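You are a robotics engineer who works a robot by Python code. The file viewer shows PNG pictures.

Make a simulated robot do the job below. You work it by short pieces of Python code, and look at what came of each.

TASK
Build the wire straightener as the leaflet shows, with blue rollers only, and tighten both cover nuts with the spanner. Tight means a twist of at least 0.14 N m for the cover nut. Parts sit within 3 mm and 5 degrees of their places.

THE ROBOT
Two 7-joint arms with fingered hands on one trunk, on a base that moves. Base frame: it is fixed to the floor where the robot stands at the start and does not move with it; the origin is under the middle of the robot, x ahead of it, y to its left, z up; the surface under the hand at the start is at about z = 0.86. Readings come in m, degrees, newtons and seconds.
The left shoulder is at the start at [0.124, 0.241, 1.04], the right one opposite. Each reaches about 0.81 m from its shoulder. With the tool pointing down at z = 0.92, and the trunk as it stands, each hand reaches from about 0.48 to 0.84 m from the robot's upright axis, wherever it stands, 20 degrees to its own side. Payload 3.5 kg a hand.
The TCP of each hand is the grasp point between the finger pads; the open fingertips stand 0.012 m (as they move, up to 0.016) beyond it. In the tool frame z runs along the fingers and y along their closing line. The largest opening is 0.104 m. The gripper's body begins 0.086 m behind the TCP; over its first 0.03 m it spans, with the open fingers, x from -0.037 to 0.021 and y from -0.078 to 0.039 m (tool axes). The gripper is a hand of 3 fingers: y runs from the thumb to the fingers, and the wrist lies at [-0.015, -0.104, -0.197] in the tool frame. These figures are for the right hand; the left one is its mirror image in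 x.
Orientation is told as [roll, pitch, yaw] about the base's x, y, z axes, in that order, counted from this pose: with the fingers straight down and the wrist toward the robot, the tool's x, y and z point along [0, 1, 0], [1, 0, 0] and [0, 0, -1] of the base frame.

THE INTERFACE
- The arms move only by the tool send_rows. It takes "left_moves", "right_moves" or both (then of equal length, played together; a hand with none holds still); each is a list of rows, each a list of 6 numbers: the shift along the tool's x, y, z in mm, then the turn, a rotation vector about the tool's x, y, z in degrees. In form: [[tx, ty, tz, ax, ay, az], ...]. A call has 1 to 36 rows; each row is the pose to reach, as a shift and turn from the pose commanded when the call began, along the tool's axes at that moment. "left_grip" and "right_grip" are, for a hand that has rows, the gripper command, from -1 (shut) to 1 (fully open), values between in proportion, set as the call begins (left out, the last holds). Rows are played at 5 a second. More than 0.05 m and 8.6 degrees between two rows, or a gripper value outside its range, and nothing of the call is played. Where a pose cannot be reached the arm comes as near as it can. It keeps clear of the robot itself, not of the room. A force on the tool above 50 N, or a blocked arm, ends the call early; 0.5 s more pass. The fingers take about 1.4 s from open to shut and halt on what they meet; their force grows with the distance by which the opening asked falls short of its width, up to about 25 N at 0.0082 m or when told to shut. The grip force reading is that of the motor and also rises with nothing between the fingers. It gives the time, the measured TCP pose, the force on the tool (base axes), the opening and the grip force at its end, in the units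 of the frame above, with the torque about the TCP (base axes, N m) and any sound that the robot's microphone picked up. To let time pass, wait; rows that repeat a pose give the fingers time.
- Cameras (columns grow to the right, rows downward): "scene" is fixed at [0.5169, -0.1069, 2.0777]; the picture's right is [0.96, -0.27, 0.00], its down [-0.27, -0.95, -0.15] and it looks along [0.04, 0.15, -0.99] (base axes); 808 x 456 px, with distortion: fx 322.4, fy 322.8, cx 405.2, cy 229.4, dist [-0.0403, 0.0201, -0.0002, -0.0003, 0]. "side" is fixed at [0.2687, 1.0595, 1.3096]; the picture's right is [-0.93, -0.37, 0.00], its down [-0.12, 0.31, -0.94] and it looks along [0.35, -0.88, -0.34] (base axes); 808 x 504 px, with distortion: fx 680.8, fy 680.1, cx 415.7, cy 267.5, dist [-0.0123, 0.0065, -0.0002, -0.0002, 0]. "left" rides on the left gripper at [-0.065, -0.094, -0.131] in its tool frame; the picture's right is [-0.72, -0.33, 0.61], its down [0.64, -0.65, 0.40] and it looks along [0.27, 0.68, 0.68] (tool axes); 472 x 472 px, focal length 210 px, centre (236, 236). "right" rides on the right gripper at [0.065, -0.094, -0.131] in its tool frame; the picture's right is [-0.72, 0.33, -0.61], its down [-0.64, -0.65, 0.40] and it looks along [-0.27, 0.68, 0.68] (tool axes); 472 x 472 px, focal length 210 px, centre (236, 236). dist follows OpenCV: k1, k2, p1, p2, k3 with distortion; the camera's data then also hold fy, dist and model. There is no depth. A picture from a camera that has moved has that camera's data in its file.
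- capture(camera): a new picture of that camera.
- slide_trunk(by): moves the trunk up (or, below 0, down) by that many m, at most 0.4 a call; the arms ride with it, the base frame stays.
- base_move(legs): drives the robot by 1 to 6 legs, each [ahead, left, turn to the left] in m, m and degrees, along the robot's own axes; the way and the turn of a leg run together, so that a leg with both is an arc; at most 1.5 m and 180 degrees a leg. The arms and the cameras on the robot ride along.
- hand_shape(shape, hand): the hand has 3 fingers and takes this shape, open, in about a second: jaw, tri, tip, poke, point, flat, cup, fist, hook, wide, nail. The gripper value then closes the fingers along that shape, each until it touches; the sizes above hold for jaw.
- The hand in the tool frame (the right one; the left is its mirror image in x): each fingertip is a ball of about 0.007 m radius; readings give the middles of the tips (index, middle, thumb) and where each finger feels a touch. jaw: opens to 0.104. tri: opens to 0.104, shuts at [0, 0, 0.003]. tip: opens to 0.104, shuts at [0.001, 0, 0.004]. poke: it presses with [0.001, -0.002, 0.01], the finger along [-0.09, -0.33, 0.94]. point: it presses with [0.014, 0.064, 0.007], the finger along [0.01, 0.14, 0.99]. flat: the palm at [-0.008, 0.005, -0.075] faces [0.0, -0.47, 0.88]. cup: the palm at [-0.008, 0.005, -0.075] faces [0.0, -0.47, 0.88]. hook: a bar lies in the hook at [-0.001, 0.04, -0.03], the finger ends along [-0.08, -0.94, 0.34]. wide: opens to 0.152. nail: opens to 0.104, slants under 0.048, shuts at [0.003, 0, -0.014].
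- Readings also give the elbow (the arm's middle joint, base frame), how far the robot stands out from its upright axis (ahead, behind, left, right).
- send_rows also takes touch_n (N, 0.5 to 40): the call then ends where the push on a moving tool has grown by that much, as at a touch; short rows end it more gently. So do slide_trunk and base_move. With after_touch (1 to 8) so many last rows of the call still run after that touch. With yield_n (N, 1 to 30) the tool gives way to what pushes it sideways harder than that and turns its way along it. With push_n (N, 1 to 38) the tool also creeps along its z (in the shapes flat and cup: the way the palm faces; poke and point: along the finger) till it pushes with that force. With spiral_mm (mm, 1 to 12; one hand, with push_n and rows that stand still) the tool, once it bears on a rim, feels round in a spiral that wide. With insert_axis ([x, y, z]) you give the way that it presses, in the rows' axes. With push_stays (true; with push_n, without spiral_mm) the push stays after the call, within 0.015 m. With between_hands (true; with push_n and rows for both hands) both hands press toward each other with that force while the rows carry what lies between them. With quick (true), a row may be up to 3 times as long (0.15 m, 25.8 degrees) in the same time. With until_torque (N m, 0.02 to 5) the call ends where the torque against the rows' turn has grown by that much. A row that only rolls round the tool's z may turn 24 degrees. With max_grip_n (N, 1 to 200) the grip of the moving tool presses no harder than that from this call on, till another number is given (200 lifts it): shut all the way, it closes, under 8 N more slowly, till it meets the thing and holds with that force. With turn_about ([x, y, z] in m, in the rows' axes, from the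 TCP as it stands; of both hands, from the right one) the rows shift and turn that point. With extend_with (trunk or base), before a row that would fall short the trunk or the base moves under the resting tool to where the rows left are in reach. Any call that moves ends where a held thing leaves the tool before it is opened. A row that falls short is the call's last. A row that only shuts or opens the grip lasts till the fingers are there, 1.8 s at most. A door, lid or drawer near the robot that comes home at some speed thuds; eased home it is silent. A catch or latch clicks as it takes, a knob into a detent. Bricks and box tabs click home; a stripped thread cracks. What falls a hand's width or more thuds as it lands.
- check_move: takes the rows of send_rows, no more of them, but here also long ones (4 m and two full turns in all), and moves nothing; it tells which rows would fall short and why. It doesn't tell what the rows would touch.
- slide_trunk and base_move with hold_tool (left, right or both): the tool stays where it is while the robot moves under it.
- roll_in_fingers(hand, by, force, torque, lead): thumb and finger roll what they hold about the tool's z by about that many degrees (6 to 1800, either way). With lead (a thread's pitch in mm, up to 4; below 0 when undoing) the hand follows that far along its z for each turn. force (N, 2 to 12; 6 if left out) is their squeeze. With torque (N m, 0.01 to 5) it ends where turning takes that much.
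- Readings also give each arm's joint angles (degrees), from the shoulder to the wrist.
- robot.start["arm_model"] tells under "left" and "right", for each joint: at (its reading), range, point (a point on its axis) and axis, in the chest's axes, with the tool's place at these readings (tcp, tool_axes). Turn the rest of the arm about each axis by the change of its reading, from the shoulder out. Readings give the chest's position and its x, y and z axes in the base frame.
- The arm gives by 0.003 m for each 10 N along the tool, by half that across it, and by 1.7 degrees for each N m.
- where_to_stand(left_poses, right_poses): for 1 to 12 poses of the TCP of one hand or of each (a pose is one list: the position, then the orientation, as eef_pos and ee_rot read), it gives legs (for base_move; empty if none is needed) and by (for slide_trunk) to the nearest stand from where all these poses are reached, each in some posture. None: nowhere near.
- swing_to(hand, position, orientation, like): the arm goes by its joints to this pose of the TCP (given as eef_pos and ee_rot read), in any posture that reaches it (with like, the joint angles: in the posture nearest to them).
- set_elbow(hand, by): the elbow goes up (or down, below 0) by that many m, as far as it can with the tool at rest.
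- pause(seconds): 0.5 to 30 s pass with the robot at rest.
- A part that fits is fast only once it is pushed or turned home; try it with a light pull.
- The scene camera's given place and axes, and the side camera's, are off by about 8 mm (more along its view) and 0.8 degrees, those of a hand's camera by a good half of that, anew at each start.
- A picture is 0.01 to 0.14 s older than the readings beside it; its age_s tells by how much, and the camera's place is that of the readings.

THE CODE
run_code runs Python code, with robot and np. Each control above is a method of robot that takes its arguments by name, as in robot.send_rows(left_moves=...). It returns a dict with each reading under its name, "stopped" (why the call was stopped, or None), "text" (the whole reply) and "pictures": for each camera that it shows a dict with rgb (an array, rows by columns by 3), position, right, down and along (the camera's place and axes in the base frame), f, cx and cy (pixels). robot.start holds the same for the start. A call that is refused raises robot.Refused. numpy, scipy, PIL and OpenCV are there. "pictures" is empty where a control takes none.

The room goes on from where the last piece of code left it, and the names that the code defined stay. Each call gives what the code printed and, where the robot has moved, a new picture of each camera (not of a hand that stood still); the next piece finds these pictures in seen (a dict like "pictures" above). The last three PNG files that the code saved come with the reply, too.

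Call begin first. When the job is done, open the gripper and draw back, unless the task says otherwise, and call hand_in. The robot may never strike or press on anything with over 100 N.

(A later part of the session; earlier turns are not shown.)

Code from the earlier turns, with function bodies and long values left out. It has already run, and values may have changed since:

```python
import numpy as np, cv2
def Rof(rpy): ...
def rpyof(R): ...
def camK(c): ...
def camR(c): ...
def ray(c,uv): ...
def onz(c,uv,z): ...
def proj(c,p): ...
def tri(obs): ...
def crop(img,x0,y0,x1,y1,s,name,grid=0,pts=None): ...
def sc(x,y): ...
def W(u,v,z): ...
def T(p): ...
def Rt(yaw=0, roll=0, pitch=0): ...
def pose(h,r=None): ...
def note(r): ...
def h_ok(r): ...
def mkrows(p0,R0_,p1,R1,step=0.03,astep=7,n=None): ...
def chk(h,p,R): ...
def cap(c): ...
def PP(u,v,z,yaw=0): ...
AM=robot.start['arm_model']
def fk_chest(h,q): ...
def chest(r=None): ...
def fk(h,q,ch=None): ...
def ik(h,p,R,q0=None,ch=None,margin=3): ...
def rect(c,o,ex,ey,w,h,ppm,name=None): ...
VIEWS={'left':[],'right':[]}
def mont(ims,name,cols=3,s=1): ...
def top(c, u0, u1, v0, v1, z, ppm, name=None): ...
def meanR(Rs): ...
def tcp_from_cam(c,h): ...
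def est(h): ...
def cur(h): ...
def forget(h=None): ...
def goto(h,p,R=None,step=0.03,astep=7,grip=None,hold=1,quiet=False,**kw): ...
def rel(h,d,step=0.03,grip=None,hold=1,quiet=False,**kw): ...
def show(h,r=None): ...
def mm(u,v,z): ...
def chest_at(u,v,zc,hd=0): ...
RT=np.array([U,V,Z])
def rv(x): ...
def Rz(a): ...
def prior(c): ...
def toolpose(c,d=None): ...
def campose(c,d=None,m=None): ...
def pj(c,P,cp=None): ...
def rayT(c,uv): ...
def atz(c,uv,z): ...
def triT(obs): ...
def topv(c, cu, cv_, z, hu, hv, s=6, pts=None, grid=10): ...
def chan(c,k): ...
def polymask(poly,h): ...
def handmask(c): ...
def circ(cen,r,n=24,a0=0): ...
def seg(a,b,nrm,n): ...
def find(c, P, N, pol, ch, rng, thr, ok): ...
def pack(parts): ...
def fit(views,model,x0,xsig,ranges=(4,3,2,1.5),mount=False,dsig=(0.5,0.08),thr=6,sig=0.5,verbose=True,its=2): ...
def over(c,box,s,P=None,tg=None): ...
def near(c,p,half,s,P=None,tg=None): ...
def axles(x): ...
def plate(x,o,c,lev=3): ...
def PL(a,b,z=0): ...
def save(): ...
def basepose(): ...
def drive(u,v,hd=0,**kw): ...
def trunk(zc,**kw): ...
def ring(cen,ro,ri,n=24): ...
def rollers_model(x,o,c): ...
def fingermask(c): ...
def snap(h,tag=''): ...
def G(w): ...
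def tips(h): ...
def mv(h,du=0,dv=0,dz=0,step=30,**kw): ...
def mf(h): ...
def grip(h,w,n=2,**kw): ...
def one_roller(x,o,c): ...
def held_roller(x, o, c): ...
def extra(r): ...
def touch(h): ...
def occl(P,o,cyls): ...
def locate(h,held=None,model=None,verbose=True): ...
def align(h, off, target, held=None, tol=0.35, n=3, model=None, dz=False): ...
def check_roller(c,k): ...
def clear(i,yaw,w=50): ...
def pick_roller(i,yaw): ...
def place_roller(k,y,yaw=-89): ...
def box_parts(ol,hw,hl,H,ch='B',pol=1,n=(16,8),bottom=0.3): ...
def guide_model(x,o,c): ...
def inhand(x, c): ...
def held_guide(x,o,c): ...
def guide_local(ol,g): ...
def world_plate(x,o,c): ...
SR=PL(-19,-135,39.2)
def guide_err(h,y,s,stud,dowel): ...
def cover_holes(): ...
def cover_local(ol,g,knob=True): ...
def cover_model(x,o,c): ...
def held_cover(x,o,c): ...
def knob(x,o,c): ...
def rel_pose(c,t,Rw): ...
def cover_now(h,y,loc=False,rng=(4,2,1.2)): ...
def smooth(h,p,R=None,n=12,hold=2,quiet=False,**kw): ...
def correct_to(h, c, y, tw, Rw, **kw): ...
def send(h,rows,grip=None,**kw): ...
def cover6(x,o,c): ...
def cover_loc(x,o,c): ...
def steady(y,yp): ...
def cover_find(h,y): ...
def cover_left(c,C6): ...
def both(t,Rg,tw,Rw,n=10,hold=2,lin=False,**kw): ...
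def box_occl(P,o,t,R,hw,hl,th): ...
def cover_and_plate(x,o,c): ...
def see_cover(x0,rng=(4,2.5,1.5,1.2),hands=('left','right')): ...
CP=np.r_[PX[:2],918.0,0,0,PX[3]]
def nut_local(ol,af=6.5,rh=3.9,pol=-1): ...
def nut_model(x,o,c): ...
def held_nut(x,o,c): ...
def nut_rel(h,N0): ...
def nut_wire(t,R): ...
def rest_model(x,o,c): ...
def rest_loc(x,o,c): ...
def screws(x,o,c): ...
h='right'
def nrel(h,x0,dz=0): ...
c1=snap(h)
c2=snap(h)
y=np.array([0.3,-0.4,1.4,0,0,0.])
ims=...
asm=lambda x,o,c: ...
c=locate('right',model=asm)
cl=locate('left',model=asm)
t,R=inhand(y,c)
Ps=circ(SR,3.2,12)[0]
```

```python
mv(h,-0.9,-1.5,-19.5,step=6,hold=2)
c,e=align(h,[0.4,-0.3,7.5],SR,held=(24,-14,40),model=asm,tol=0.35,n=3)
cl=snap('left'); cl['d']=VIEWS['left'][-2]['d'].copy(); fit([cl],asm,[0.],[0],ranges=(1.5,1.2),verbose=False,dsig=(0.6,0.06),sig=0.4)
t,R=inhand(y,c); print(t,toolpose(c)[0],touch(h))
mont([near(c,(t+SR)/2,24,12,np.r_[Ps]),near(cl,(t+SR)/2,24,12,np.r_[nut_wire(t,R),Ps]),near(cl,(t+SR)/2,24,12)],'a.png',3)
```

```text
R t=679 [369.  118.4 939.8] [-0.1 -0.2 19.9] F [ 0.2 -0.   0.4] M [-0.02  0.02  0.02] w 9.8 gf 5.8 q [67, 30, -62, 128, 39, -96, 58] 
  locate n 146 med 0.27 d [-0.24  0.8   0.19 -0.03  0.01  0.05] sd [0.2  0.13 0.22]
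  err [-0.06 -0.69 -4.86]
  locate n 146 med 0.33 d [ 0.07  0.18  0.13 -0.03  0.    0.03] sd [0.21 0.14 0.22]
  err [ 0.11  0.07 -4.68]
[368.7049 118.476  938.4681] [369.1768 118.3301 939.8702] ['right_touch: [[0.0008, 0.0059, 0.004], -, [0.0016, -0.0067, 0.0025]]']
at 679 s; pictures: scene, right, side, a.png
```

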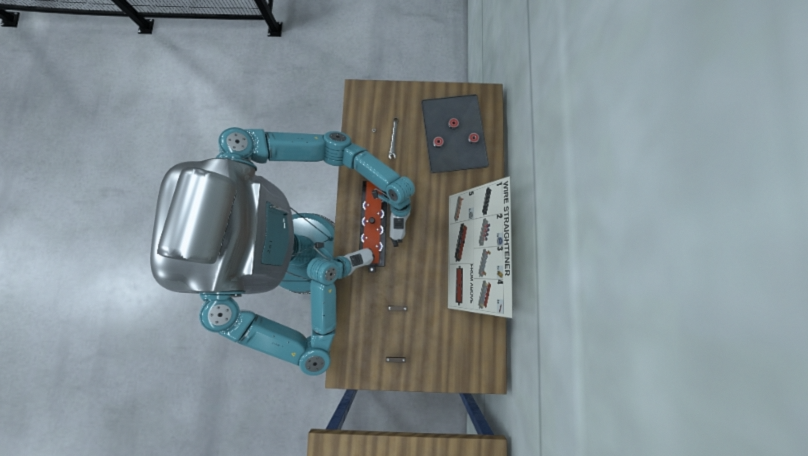

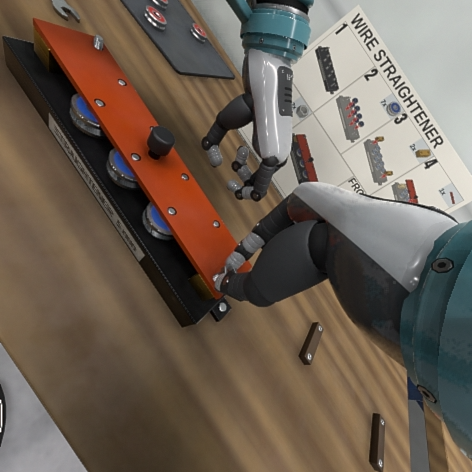

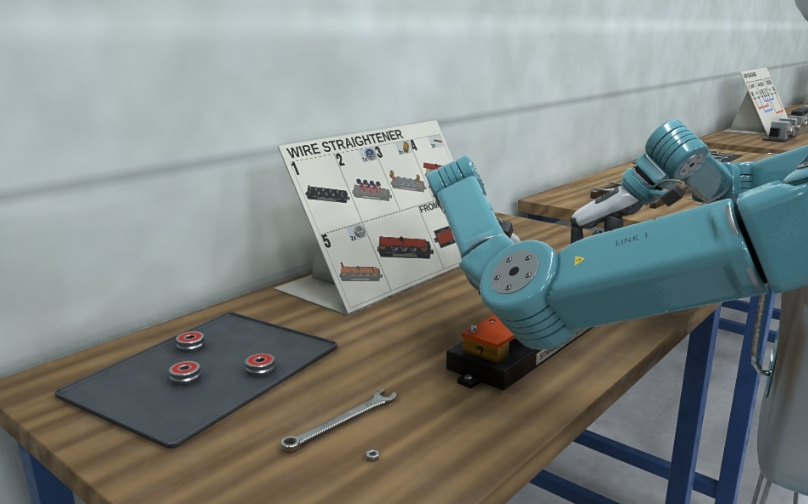

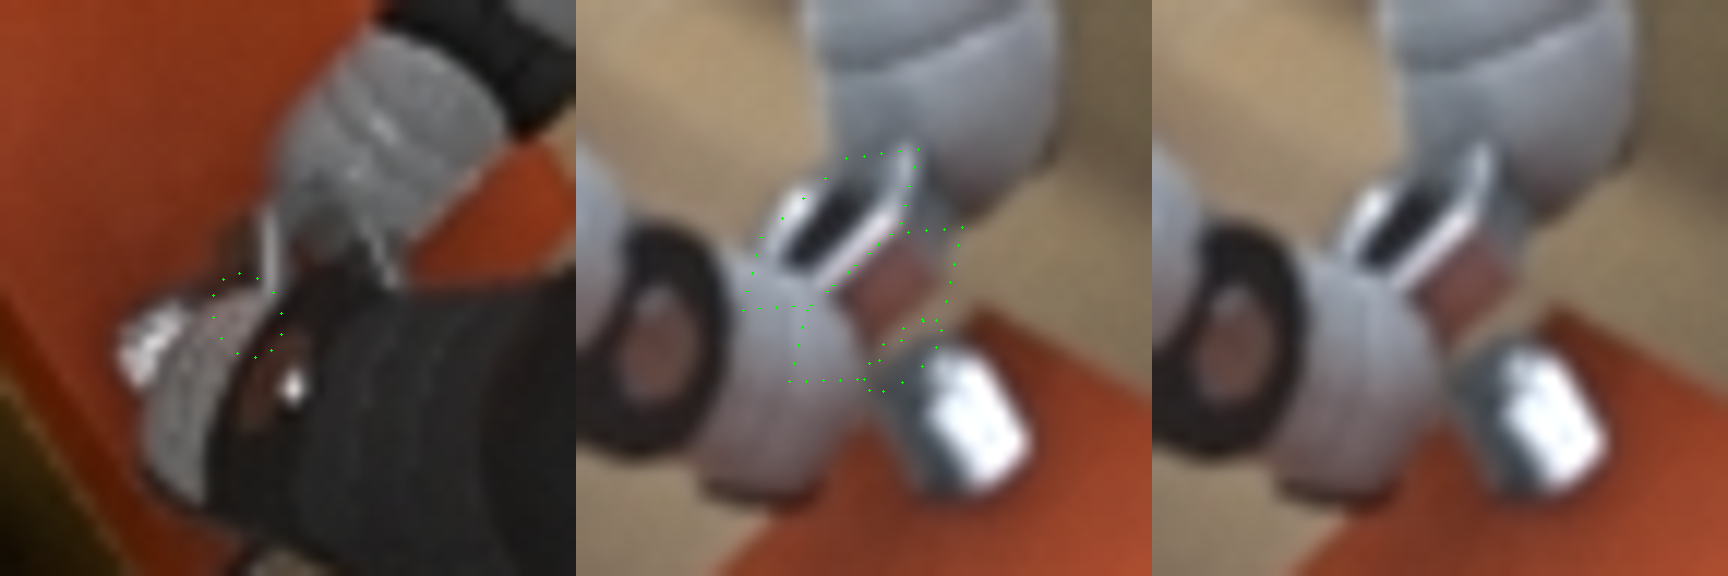

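```python
def lsnap(h2='left',prev=None):
    cl=snap(h2); fit([cl],asm,[0.],[0],ranges=(2,1.5,1.2),verbose=False,dsig=(0.6,0.06),sig=0.4); return cl
mv(h,0,0,-3.5,step=2,hold=2)
c,e=align(h,[0.4,-0.3,7.5],SR,held=(24,-14,40),model=asm,tol=0.4,n=2)
ims=[]
for i in range(6):
    mv(h,0,0,-1.0,step=2,hold=3,quiet=True); f=mf(h); c=locate(h,(24,-14,40),asm,False); print(i,np.round(toolpose(c)[0],2),f,touch(h))
    if f[2]>1.5: break
cl=lsnap()
mont([near(c,SR,24,12),near(cl,SR+[0,0,3],24,12)],'a.png',2)
```

```text
R t=680 [369.  117.2 937.6] [-0.1 -0.3 19.9] F [-0.6  0.2 -0.5] M [ 0.01  0.03 -0.01] w 9.8 gf 6.3 q [67, 31, -62, 129, 39, -96, 58] 
  locate n 151 med 0.29 d [-0.27  0.48 -0.62 -0.06  0.02  0.04] sd [0.19 0.12 0.2 ]
  err [ 0.65  0.78 -1.76]
  locate n 144 med 0.26 d [-0.19  0.55 -0.32 -0.06  0.02  0.04] sd [0.19 0.13 0.2 ]
  err [-0.22  0.61 -1.48]
  locate n 144 med 0.35 d [-0.21  0.9   0.23 -0.03  0.01  0.03] sd [0.2  0.13 0.21]
  err [-0.27 -0.38 -1.6 ]
0 [368.51 119.01 935.84] [ 0.01 -0.01  0.09] ['right_touch: [[0.001, 0.0055, 0.0041], -, [0.0008, -0.0073, 0.0033]]']
1 [368.61 119.77 934.59] [ 0.1  -0.12 -0.19] ['right_touch: [[0.0012, 0.0062, 0.0038], -, [0.0011, -0.0073, 0.0026]]']
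2 [368.65 119.75 933.57] [ 0.02 -0.24 -0.09] ['right_touch: [[0.0021, 0.0056, 0.0045], -, [0.0008, -0.0071, 0.0031]]']
3 [369.6  119.7  933.71] [-0.33  0.13  0.01] ['right_touch: [[0.0008, 0.006, 0.0042], -, [0.001, -0.0076, 0.0032]]']
4 [369.38 118.83 932.35] [-0.04 -0.27  0.06] ['right_touch: [[0.0012, 0.0069, 0.0034], -, [0.0007, -0.0071, 0.0036]]']
5 [369.31 118.73 931.18] [-0.82 -0.09 -0.42] ['right_touch: [[0.0016, 0.0056, 0.0041], -, [0.0011, -0.0077, 0.0034]]']
at 687 s; pictures: scene, right, side, a.png
```

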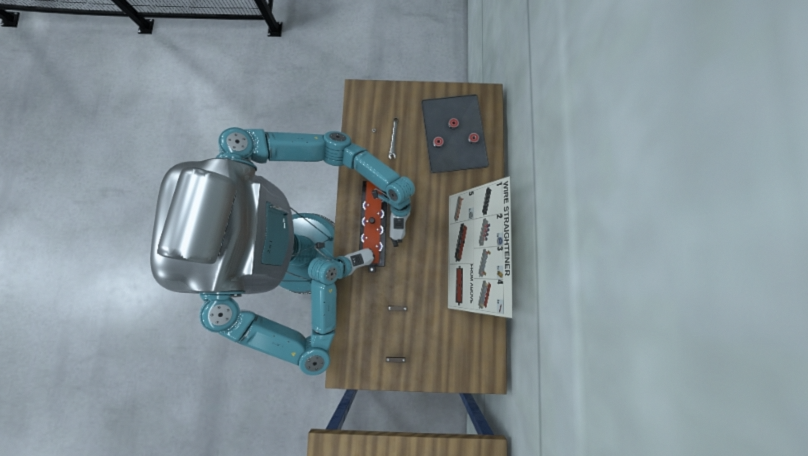

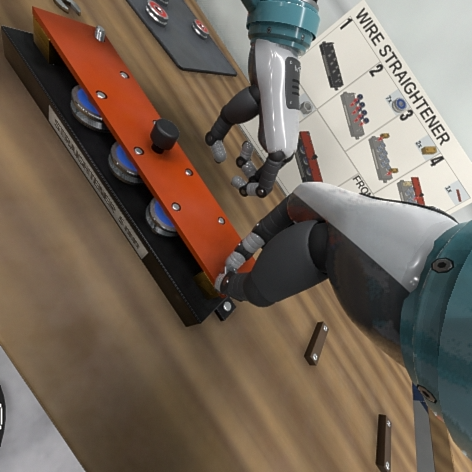

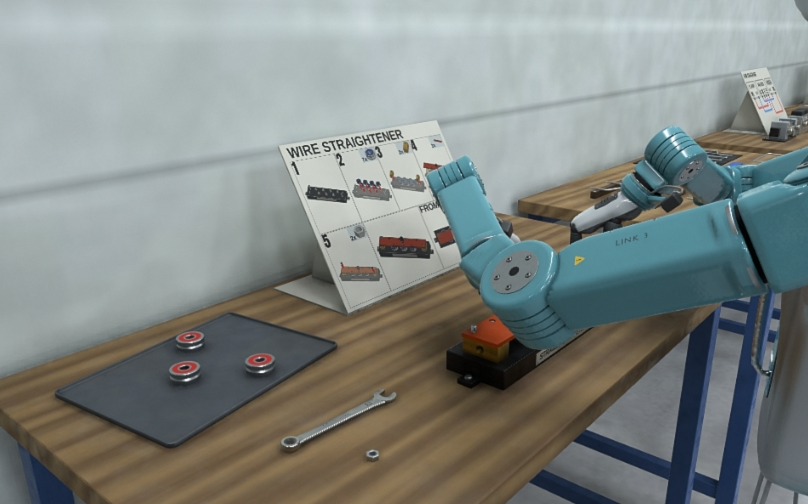

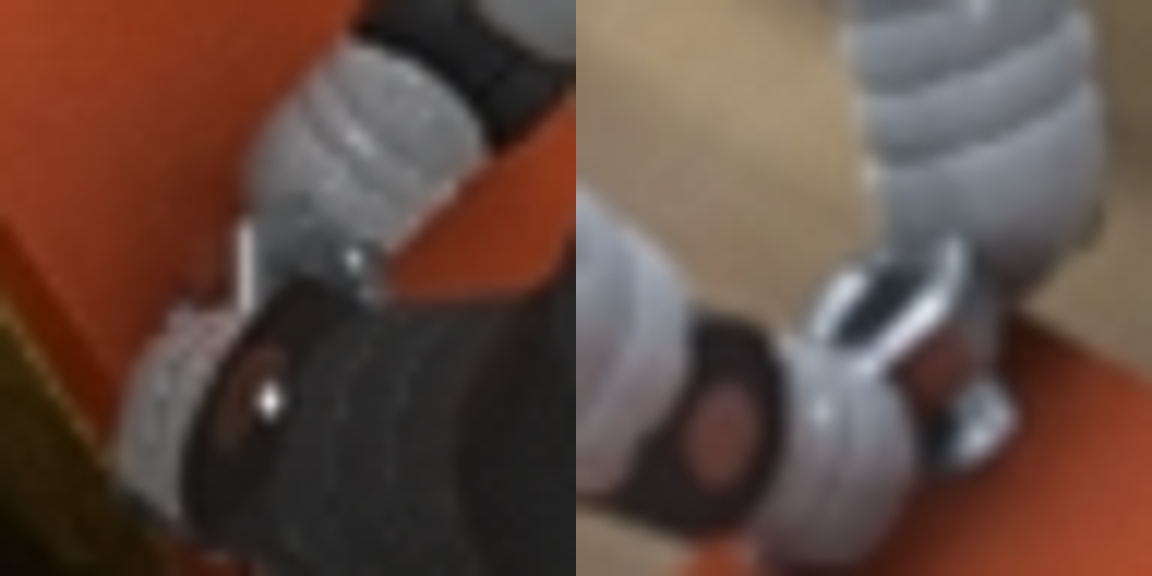

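```python
for i in range(4):
    mv(h,0,0,-0.8,step=2,hold=3,quiet=True); f=mf(h); c=locate(h,(24,-14,40),asm,False); print(i,np.round(toolpose(c)[0],2),f,touch(h),tips(h))
    if f[2]>1.2: break
cl=lsnap()
mont([near(c,SR,24,12),near(cl,SR+[0,0,3],24,12)],'a.png',2)
```

```text
0 [369.28 119.07 930.76] [-0.64 -1.07  0.77] ['right_touch: [[0.0012, 0.0061, 0.0042], -, [-0.0001, -0.0071, 0.0037]]'] [[1.2, 11.3, 4.4], [-7.8, -1.3, -58.3], [-0.5, -12.0, 2.4]]
1 [369.14 119.   930.33] [0.17 0.13 1.71] ['right_touch: [[0.0014, 0.0055, 0.0043], -, [-0.0001, -0.0076, 0.0031]]'] [[1.2, 11.3, 4.4], [-7.8, -1.3, -58.3], [0.9, -12.3, 2.3]]
at 689 s; pictures: scene, side, a.png
```

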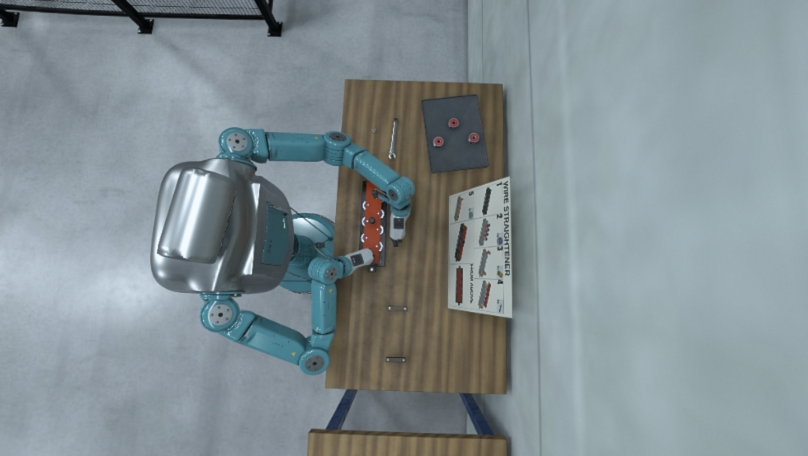

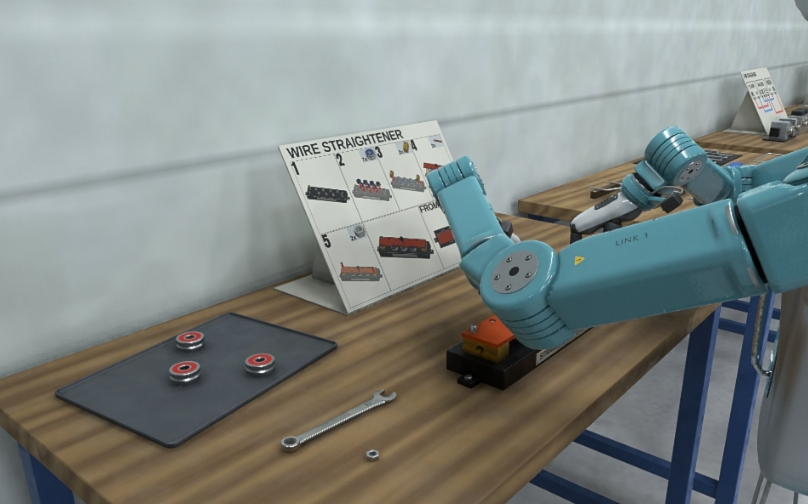

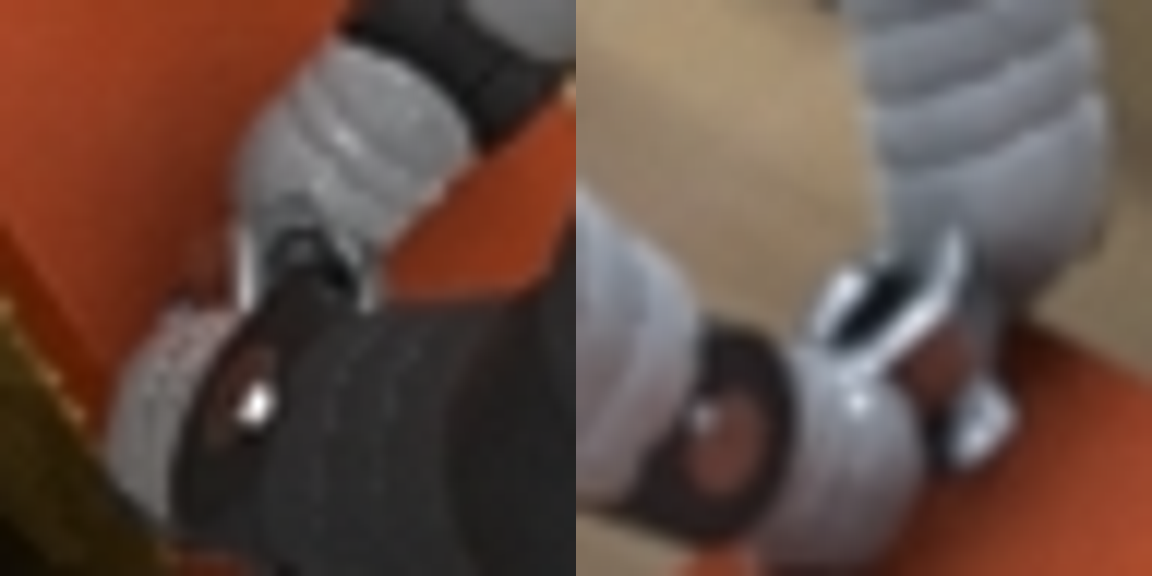

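```python
grip(h,20,n=2); print(tips(h),touch(h))
mv(h,0,0,4,step=2,hold=2,quiet=True)
grip(h,30,n=2)
c=locate(h,(30,-14,40),asm); cl=lsnap()
mont([near(c,SR,24,12),near(cl,SR+[0,0,3],24,12)],'a.png',2)
```

```text
R t=691 [368.9 118.2 928.9] [-0.1 -0.3 19.8] F [-0.7  0.2  2.8] M [ 0.01 -0.04 -0.01] w 20.1 gf 0.0 q [66, 31, -63, 128, 38, -95, 58] 
[[1.0, 17.4, 4.6], [-7.8, -1.3, -58.3], [-0.2, -16.4, 2.5]] ['right_touch: [[0.0029, 0.0188, 0.0121], -, -]']
R t=693 [368.7 118.2 933.3] [-0.1 -0.3 19.9] F [0.  0.2 0.3] M [ 0.01 -0.01  0.01] w 27.7 gf 0.0 q [66, 31, -62, 128, 38, -95, 58] 
  locate n 161 med 0.34 d [-0.08  0.26  0.46 -0.06  0.01  0.03] sd [0.18 0.11 0.19]
at 693 s; pictures: scene, right, side, a.png
```

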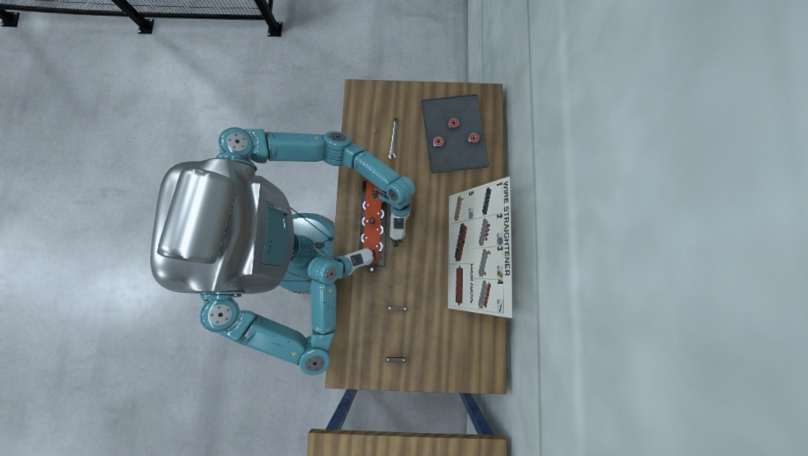

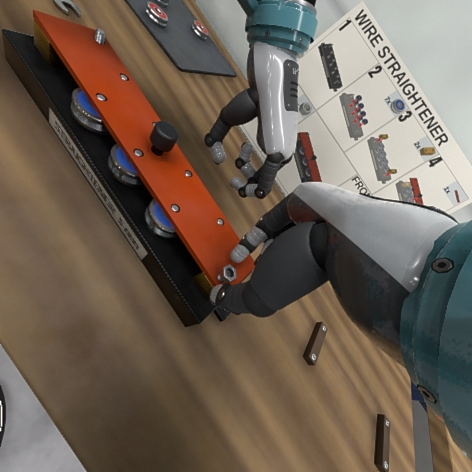

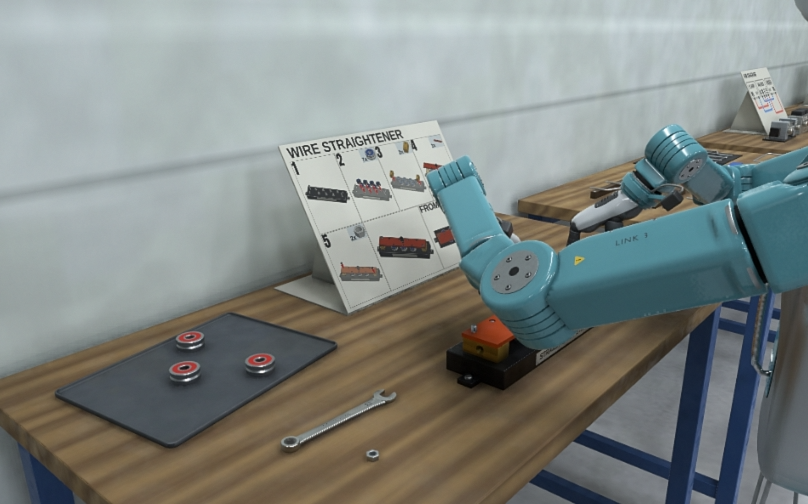

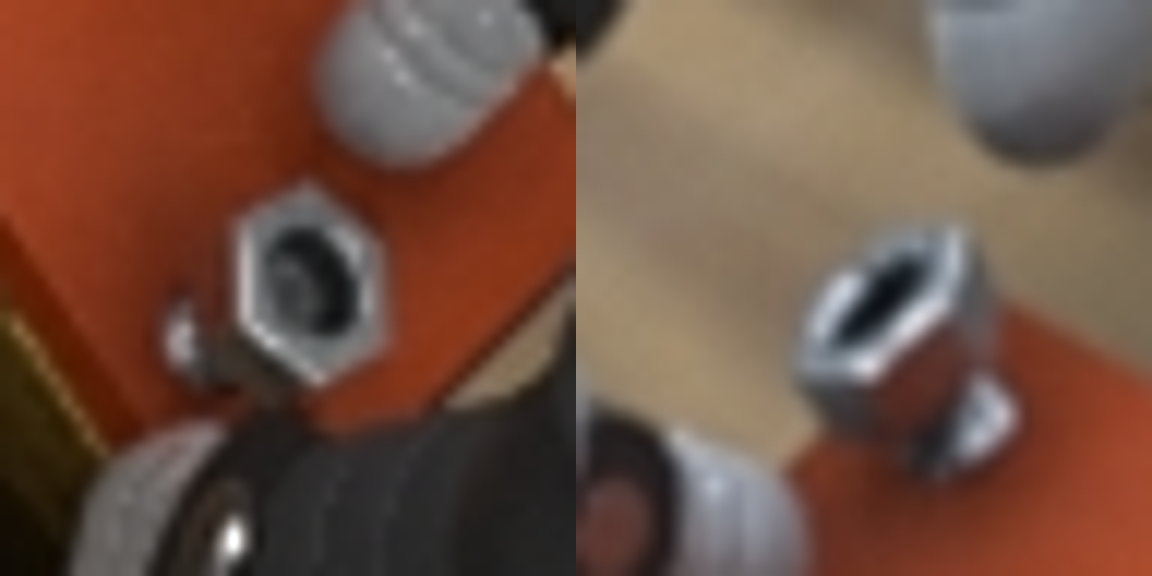

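```python
def nut6(x,o,c):
    R=rv([x[3],x[4],0])@Rz(x[5]); ol=R.T@(o-x[:3]); parts=[]
    for k in range(6):
        n=Rz(60*k)[:,0]; t=Rz(60*k)[:,1]; s=(ol-n*6.5)@n
        P,N=seg(n*6.4-t*2.6,n*6.4+t*2.6,n,4); parts.append((P,N,-1,'B',True,1.))
    P,N=circ([0,0,0],3.9,16); parts.append((P,N,1,'g',True,.7))
    P,N,pol,ch,ok,w=pack(parts); return P@R.T+x[:3],N@R.T,pol,ch,ok,w
def nutfit(cs,x0,sig=(1,1,3,5,5,10),rg=(2.5,1.5,1.2)):
    vs=[]
    for c in cs:
        d=dict(c); d['mask']=np.zeros((472,472),bool); p,R=toolpose(c); d['pri']=(p,R); d['d']=np.zeros(6); vs.append(d)
    x=fit(vs,nut6,x0,list(sig),ranges=rg,thr=8,dsig=(0.15,0.02),sig=0.35)
    R=rv([x[3],x[4],0])@Rz(x[5]); Pn=nut_wire(x[:3],R)
    return x,[near(v,x[:3]-[0,0,3],20,14,Pn) for v in vs]
print(triT([(c,np.array(pj(c,SR)).round()+[(310-288)/12-.5,(283-288)/12-.5]),(cl,np.array(pj(cl,SR+[0,0,3])).round()+[(882-576-288)/12-.5,(297-288)/12-.5])]))
xn,ims=nutfit([c,cl],np.r_[SR[:2],930.5,0,0,20])
mont(ims,'a.png',2)
```

```text
(array([368.4273, 119.1003, 930.4503]), [array([-0.2,  0. ]), array([-0.2, -0. ])])
fit n 80 med|r| 0.26 x [368.7  118.94 930.12  -4.36  -1.85  18.99] sd [0.15 0.17 0.18 0.93 0.91 2.48]
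at 693 s; pictures: a.png
```

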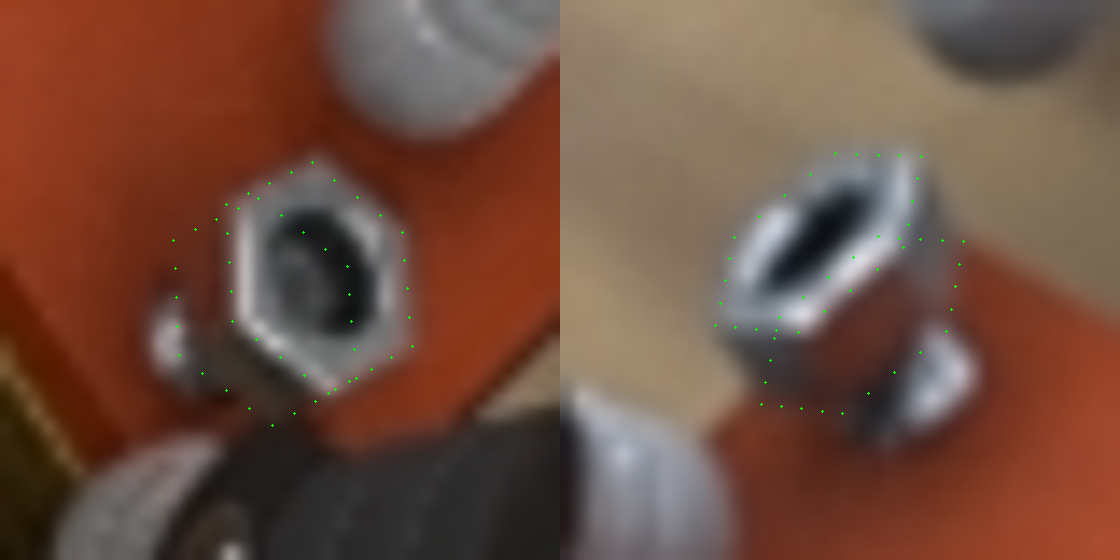

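```python
grip(h,19,n=2)
c,e=align(h,[0.4,-0.3,0],[SR[0],SR[1],932.0],held=(28,-14,40),model=asm,tol=0.4,n=2,dz=True)
if abs(e[2])>0.6: mv(h,0,0,e[2],hold=2,quiet=True); c=locate(h,(28,-14,40),asm); print(toolpose(c)[0])
r=note(robot.roll_in_fingers(hand=h,by=360,force=4,torque=0.04,lead=1.25)); forget(h)
print(extra(r),r['stopped']); show(h); print(tips(h),touch(h))
c=locate(h,(28,-14,40),asm); cl=lsnap(); print(toolpose(c)[0])
xn,ims=nutfit([c,cl],np.r_[SR[:2],929.5,0,0,20])
mont([near(c,SR,20,14),near(cl,SR,20,14)]+ims,'a.png',2)
```

```text
R t=694 [368.8 118.1 933.3] [-0.1 -0.3 19.9] F [0.5 0.1 0.1] M [ 0.06 -0.01 -0.01] w 17.9 gf 0.2 q [66, 31, -62, 128, 38, -95, 58] 
  locate n 150 med 0.35 d [-0.01  0.34  0.39 -0.05  0.01  0.03] sd [0.19 0.12 0.2 ]
  err [ 0.24 -0.56 -1.37]
  locate n 149 med 0.30 d [ 0.04  0.31  1.09 -0.02  0.    0.04] sd [0.19 0.12 0.2 ]
  err [-0.86 -0.76  0.09]
  locate n 155 med 0.37 d [-0.04  0.63 -0.01 -0.03  0.02  0.03] sd [0.18 0.12 0.2 ]
  err [ 0.45 -0.41 -0.46]
['fingers rolled: 364.0', 'strokes: 9'] None
R t=716 [369.  117.8 930.7] [-0.1 -0.3 19.8] F [-0.  -0.9 -1.3] M [-0.04 -0.01  0.01] w 15.0 gf 0.0 q [66, 31, -63, 128, 38, -95, 58] 
[[4.4, 15.0, 3.9], [-7.9, -3.3, -47.4], [-4.1, -16.2, 3.9]] []
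  locate n 156 med 0.35 d [-0.04  0.55  0.18 -0.04  0.01  0.05] sd [0.18 0.11 0.19]
[369.1504 118.7927 930.9859]
fit n 74 med|r| 0.25 x [368.48 119.41 928.71  -5.36  -0.83  31.87] sd [0.15 0.18 0.18 0.97 1.04 2.54]
at 716 s; pictures: scene, right, side, a.png
```

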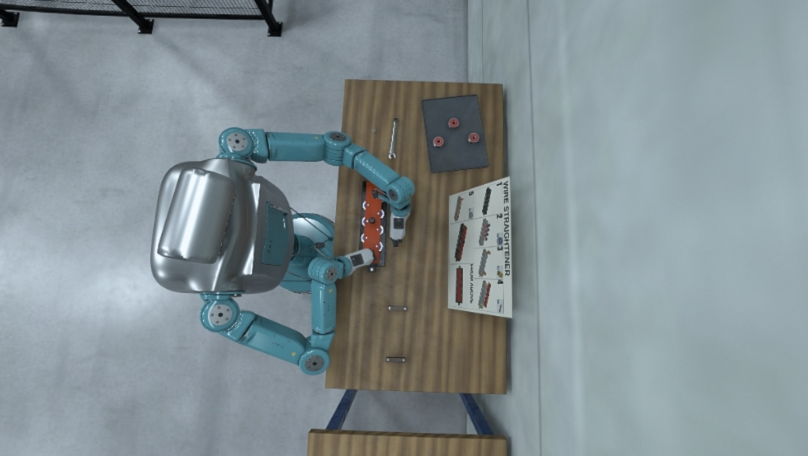

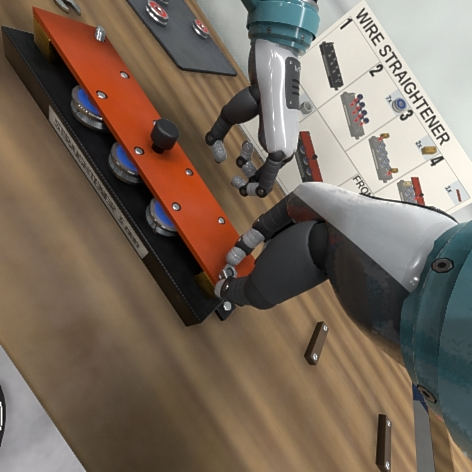

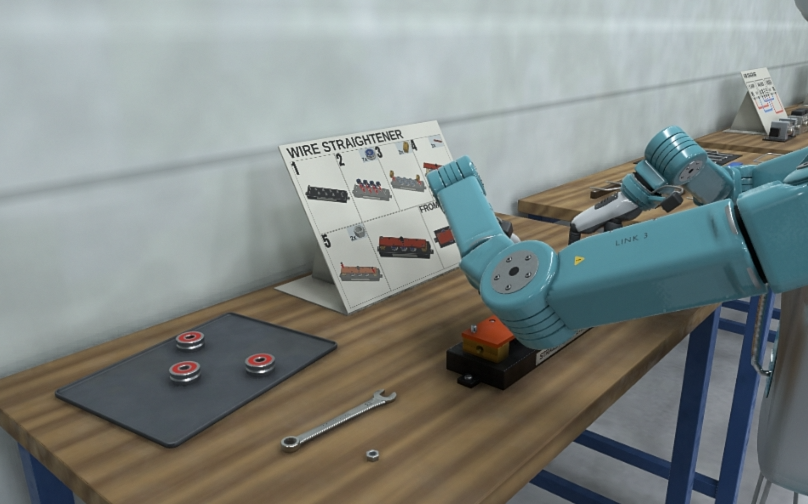

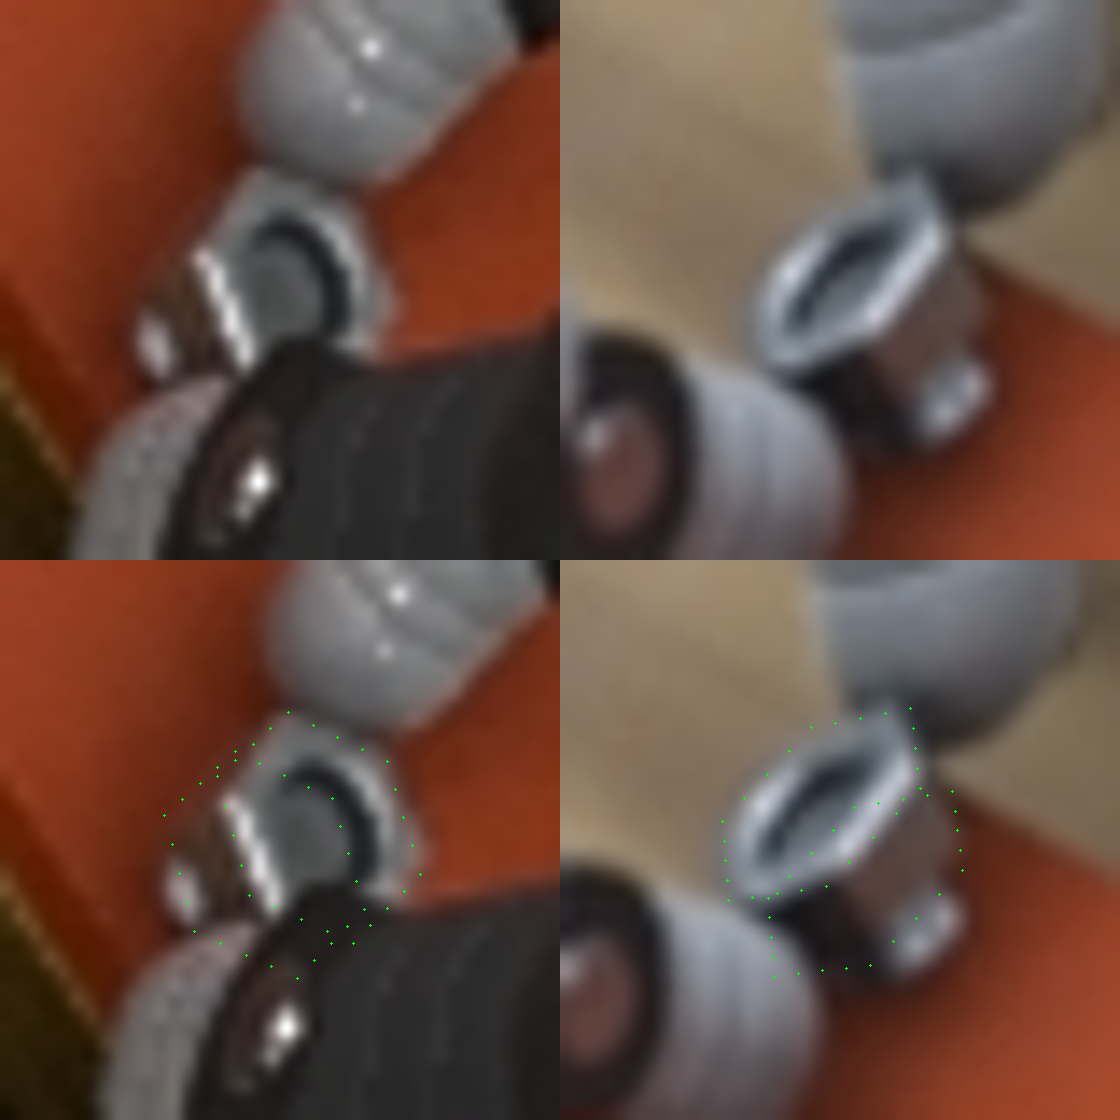

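```python
def roll(h,by,force=4,torque=0.04,lead=None):
    kw={} if lead is None else {'lead':lead}
    r=note(robot.roll_in_fingers(hand=h,by=by,force=force,torque=torque,**kw)); forget(h)
    print(extra(r),r['stopped']); show(h); print(tips(h),touch(h)); return r
def look_nut(h,S,z0,yaw=20):
    c=locate(h,(28,-14,40),asm); cl=lsnap('left' if h=='right' else 'right'); print(toolpose(c)[0])
    best=None
    for yw in (yaw,yaw+20,yaw+40):
        vs=[]
        for k in (c,cl):
            d=dict(k); d['mask']=np.zeros((472,472),bool); d['pri']=toolpose(k); d['d']=np.zeros(6); vs.append(d)
        x=fit(vs,nut6,np.r_[S[:2],z0,0,0,yw],[.5,.5,3,0.01,0.01,10],ranges=(2.5,1.5,1.2),thr=8,dsig=(0.15,0.02),sig=0.35,verbose=False)
        sc=fit.n/(fit.med+0.2)
        if best is None or sc>best[0]: best=(sc,x,vs)
    sc,x,vs=best; print('nut',np.round(x,2),round(sc)); Pn=nut_wire(x[:3],Rz(x[5]))
    mont([near(v,x[:3]-[0,0,3],20,12) for v in vs]+[near(v,x[:3]-[0,0,3],20,12,Pn) for v in vs],'a.png',2)
    return x
roll(h,720,lead=0.1)
xn=look_nut(h,SR,926.5)
```

```text
['fingers rolled: 717.0', 'strokes: 18'] None
R t=754 [368.8 117.7 930.2] [-0.1 -0.2 19.9] F [-0.6  0.1  0.4] M [ 0.04 -0.02 -0.01] w 15.8 gf 0.1 q [66, 31, -63, 128, 38, -95, 58] 
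[[6.5, 15.7, 3.8], [-7.2, -2.3, -47.3], [-7.0, -15.0, 2.8]] []
  locate n 148 med 0.36 d [-0.01  0.43  0.46 -0.03  0.01  0.05] sd [0.19 0.13 0.2 ]
[369.017  118.5473 930.8154]
nut [368.55 119.25 925.32  -0.    -0.    63.35] 104
at 754 s; pictures: scene, side, a.png
```

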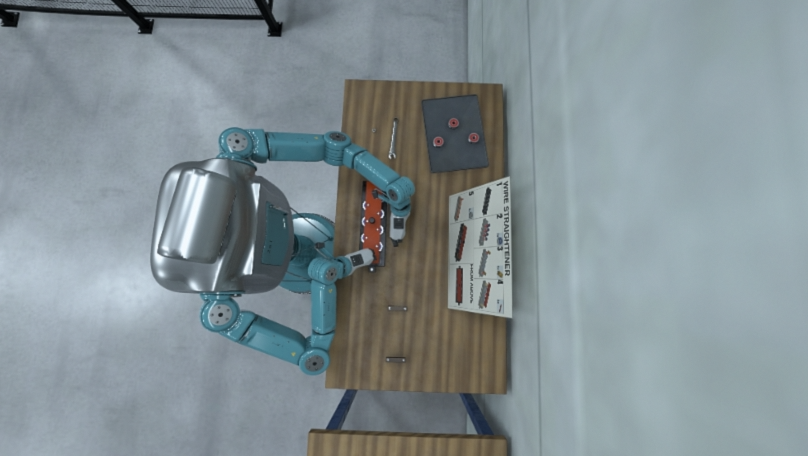

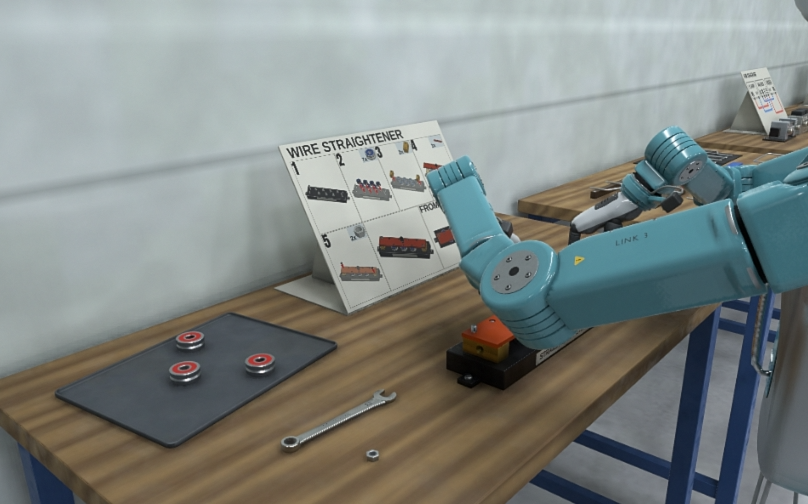

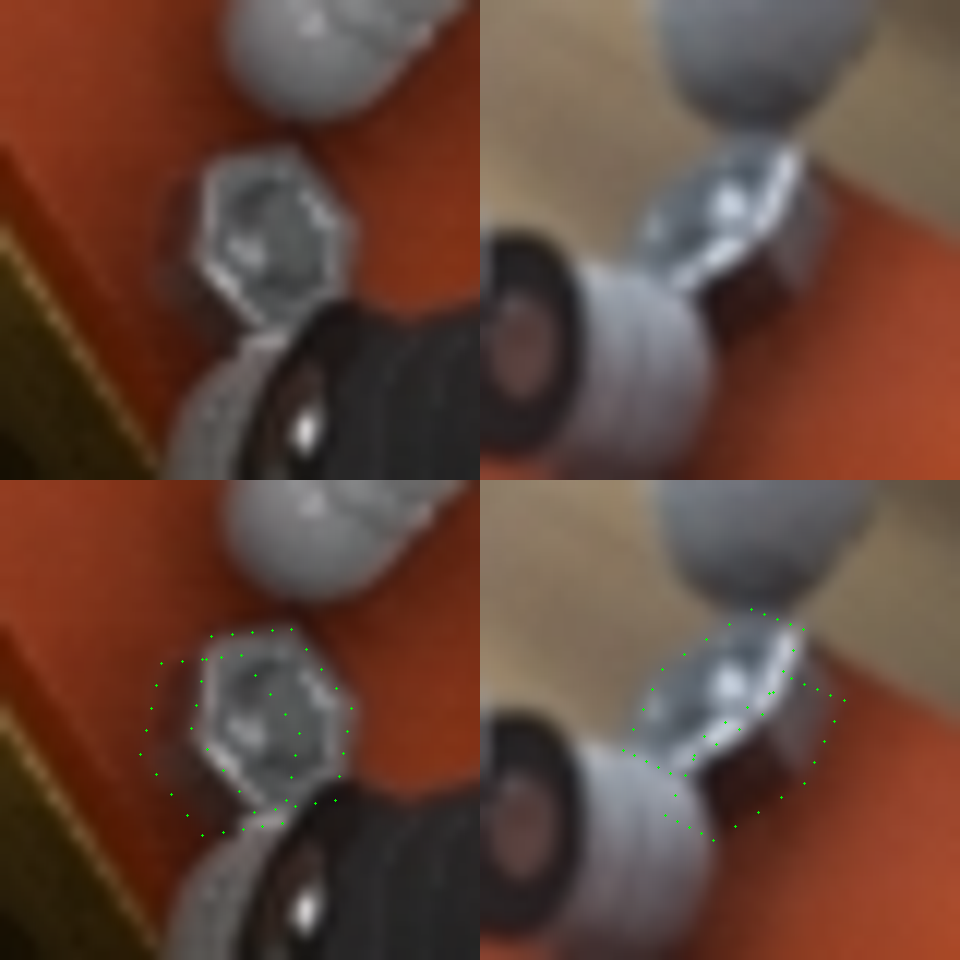

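```python
roll(h,300,lead=0.1,torque=0.035)
xn=look_nut(h,SR,924.7)
```

```text
['fingers rolled: 285.0', 'strokes: 11'] it turns too hard, or the strokes slip, at about 0.01 N m
R t=823 [371.2 117.3 936.2] [-0.1 -0.4 40.1] F [ 0.2  0.4 -0.4] M [ 0.03 -0.   -0.03] w 31.3 gf 0.2 q [69, 37, -63, 126, 51, -79, 37] STOP: it turns too hard, or the strokes slip, at about 0.01 N m
[[-0.2, 23.0, 3.6], [-9.0, -3.3, -46.6], [0.1, -23.0, 2.8]] []
  locate n 150 med 0.35 d [ 0.31  0.59 -0.36 -0.09  0.   -0.01] sd [0.21 0.16 0.22]
[371.649  118.5772 936.0306]
nut [368.97 118.73 924.94  -0.    -0.    20.1 ] 103
at 823 s; pictures: scene, right, side, a.png
```

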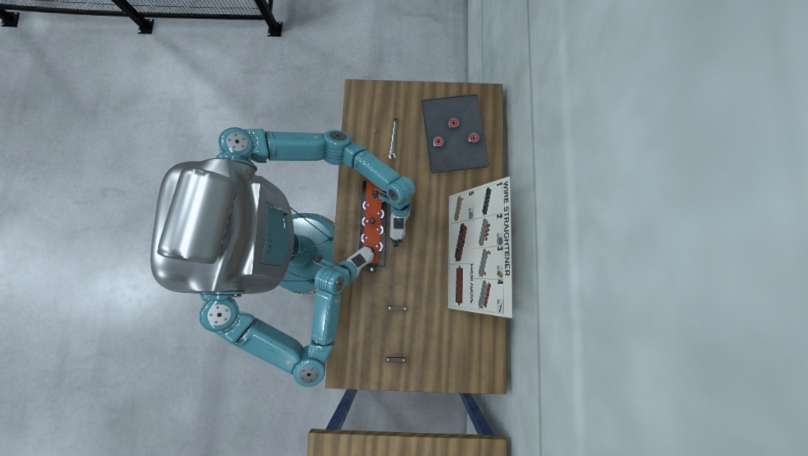

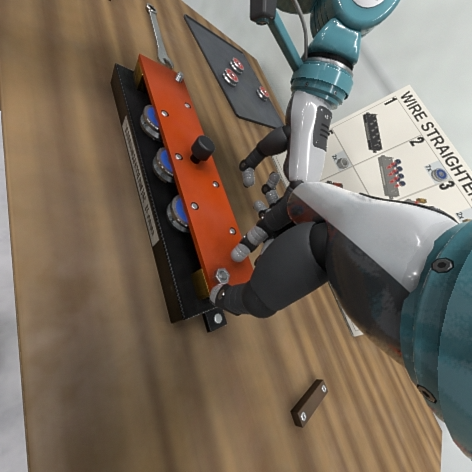

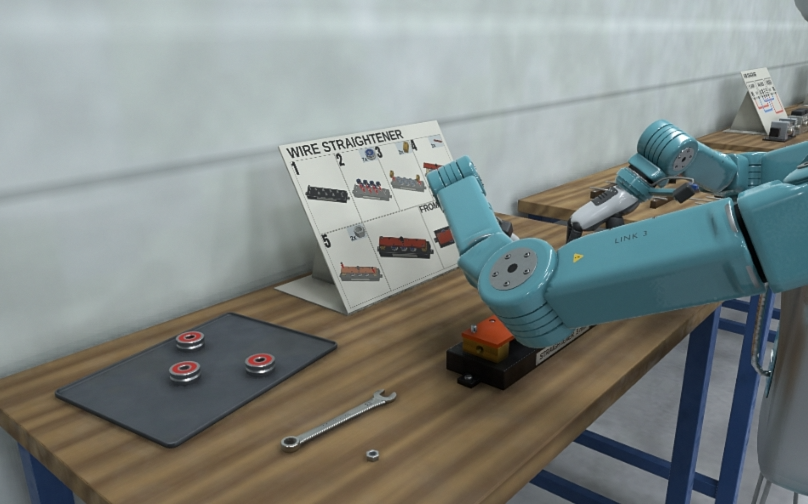

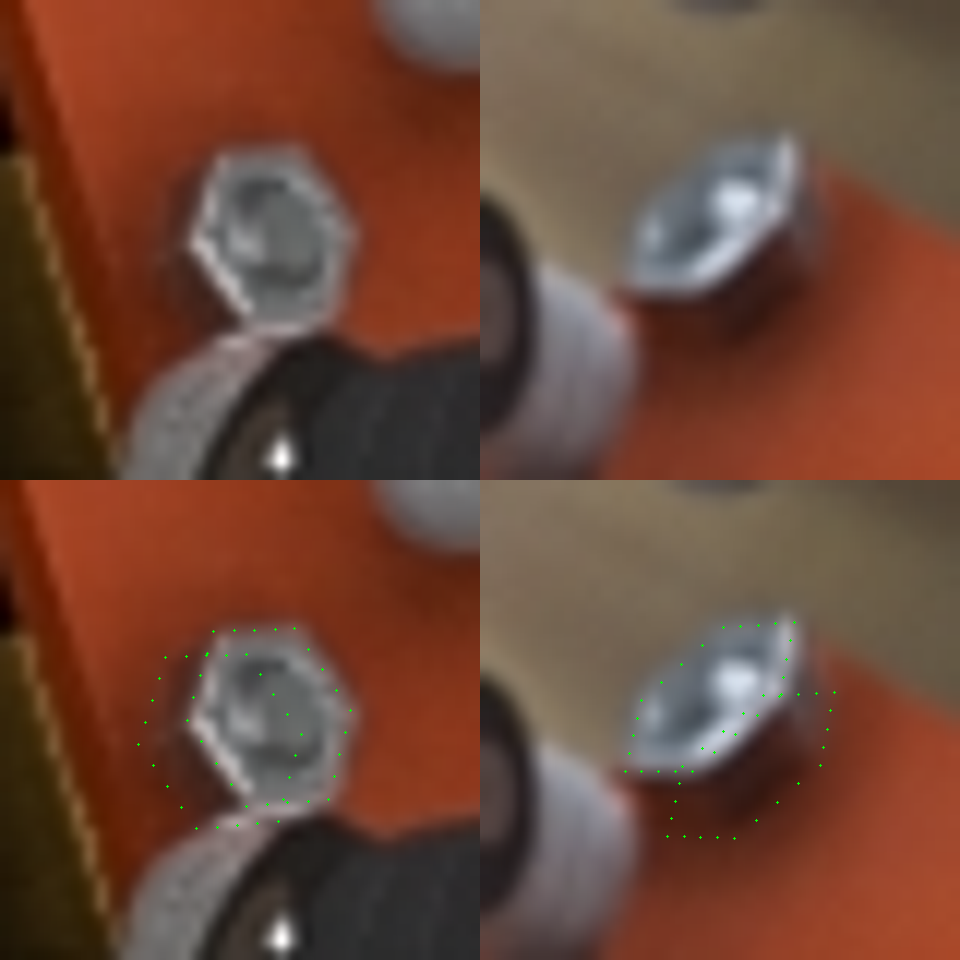

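```python
def twist_test(h,S,y0,dy,z=930.6,fg=6,off=(0.4,-0.3)):
    R1=Rt(y0); o=RT@R1@np.r_[off,0]
    goto(h,mm(S[0]-o[0],S[1]-o[1],z+5),R1,step=0.01,astep=8,grip=G(22),hold=2,quiet=True)
    mv(h,0,0,-5,step=2.5,hold=2,quiet=True)
    c,e=align(h,np.r_[off,0],[S[0],S[1],z],held=(28,-14,40),model=asm,tol=0.5,n=1,dz=True)
    grip(h,0,n=2,max_grip_n=fg); print(tips(h),touch(h))
    n=int(np.ceil(abs(dy)/5)); rows=[[0,0,0,0,0,dy*(i+1)/n] for i in range(n)]; rows+=[rows[-1]]*2
    send(h,rows,turn_about=[off[0]/1000,off[1]/1000,0]); show(h); print(tips(h),touch(h))
    grip(h,24,n=2)
twist_test(h,SR,80,40)
xn=look_nut(h,SR,924.7)
```

```text
locate n 94 med 0.43 d [-0.33  0.65 -0.42 -0.06  0.01  0.05] sd [0.23 0.37 0.3 ]
  err [ 1.64 -0.91  0.08]
  locate n 94 med 0.44 d [-0.31  0.52 -0.85 -0.07  0.01  0.05] sd [0.22 0.39 0.32]
  err [-0.15 -0.5   0.37]
R t=828 [369.6 119.5 933.4] [ 0.2  0.1 79.8] F [-0.6  1.2  4.9] M [-0.01  0.05  0.03] w 4.8 gf 5.7 q [71, 37, -61, 111, 82, -71, -14] 
[[1.5, 5.0, 3.2], [-8.9, -3.3, -53.2], [-0.8, -5.1, 1.7]] ['right_touch: [[-0.0011, 0.005, 0.0091], -, [0.0001, -0.0058, 0.0095]]']
R t=831 [370.9 118.1 933.2] [-0.1  0.  39.8] F [-0.   1.7  3.4] M [ 0.03 -0.    0.01] w 5.7 gf 6.1 q [69, 37, -63, 125, 51, -80, 37] 
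[[1.5, 5.0, 3.2], [-9.2, -1.7, -58.0], [-0.4, -6.1, 1.1]] ['right_touch: [[-0.0006, 0.0047, 0.0089], -, [-0.0019, -0.0066, 0.0087]]']
R t=832 [370.7 118.2 933.2] [-0.1  0.  39.8] F [ 0.   0.  -0.1] M [ 0.02 -0.03 -0.01] w 24.7 gf 0.1 q [69, 37, -63, 125, 51, -80, 37] 
  locate n 147 med 0.27 d [-0.13  0.54  0.26 -0.03 -0.    0.02] sd [0.21 0.15 0.22]
[370.4184 118.7146 933.959 ]
nut [368.47 119.05 924.77  -0.    -0.    38.71] 110
at 832 s; pictures: scene, right, side, a.png
```

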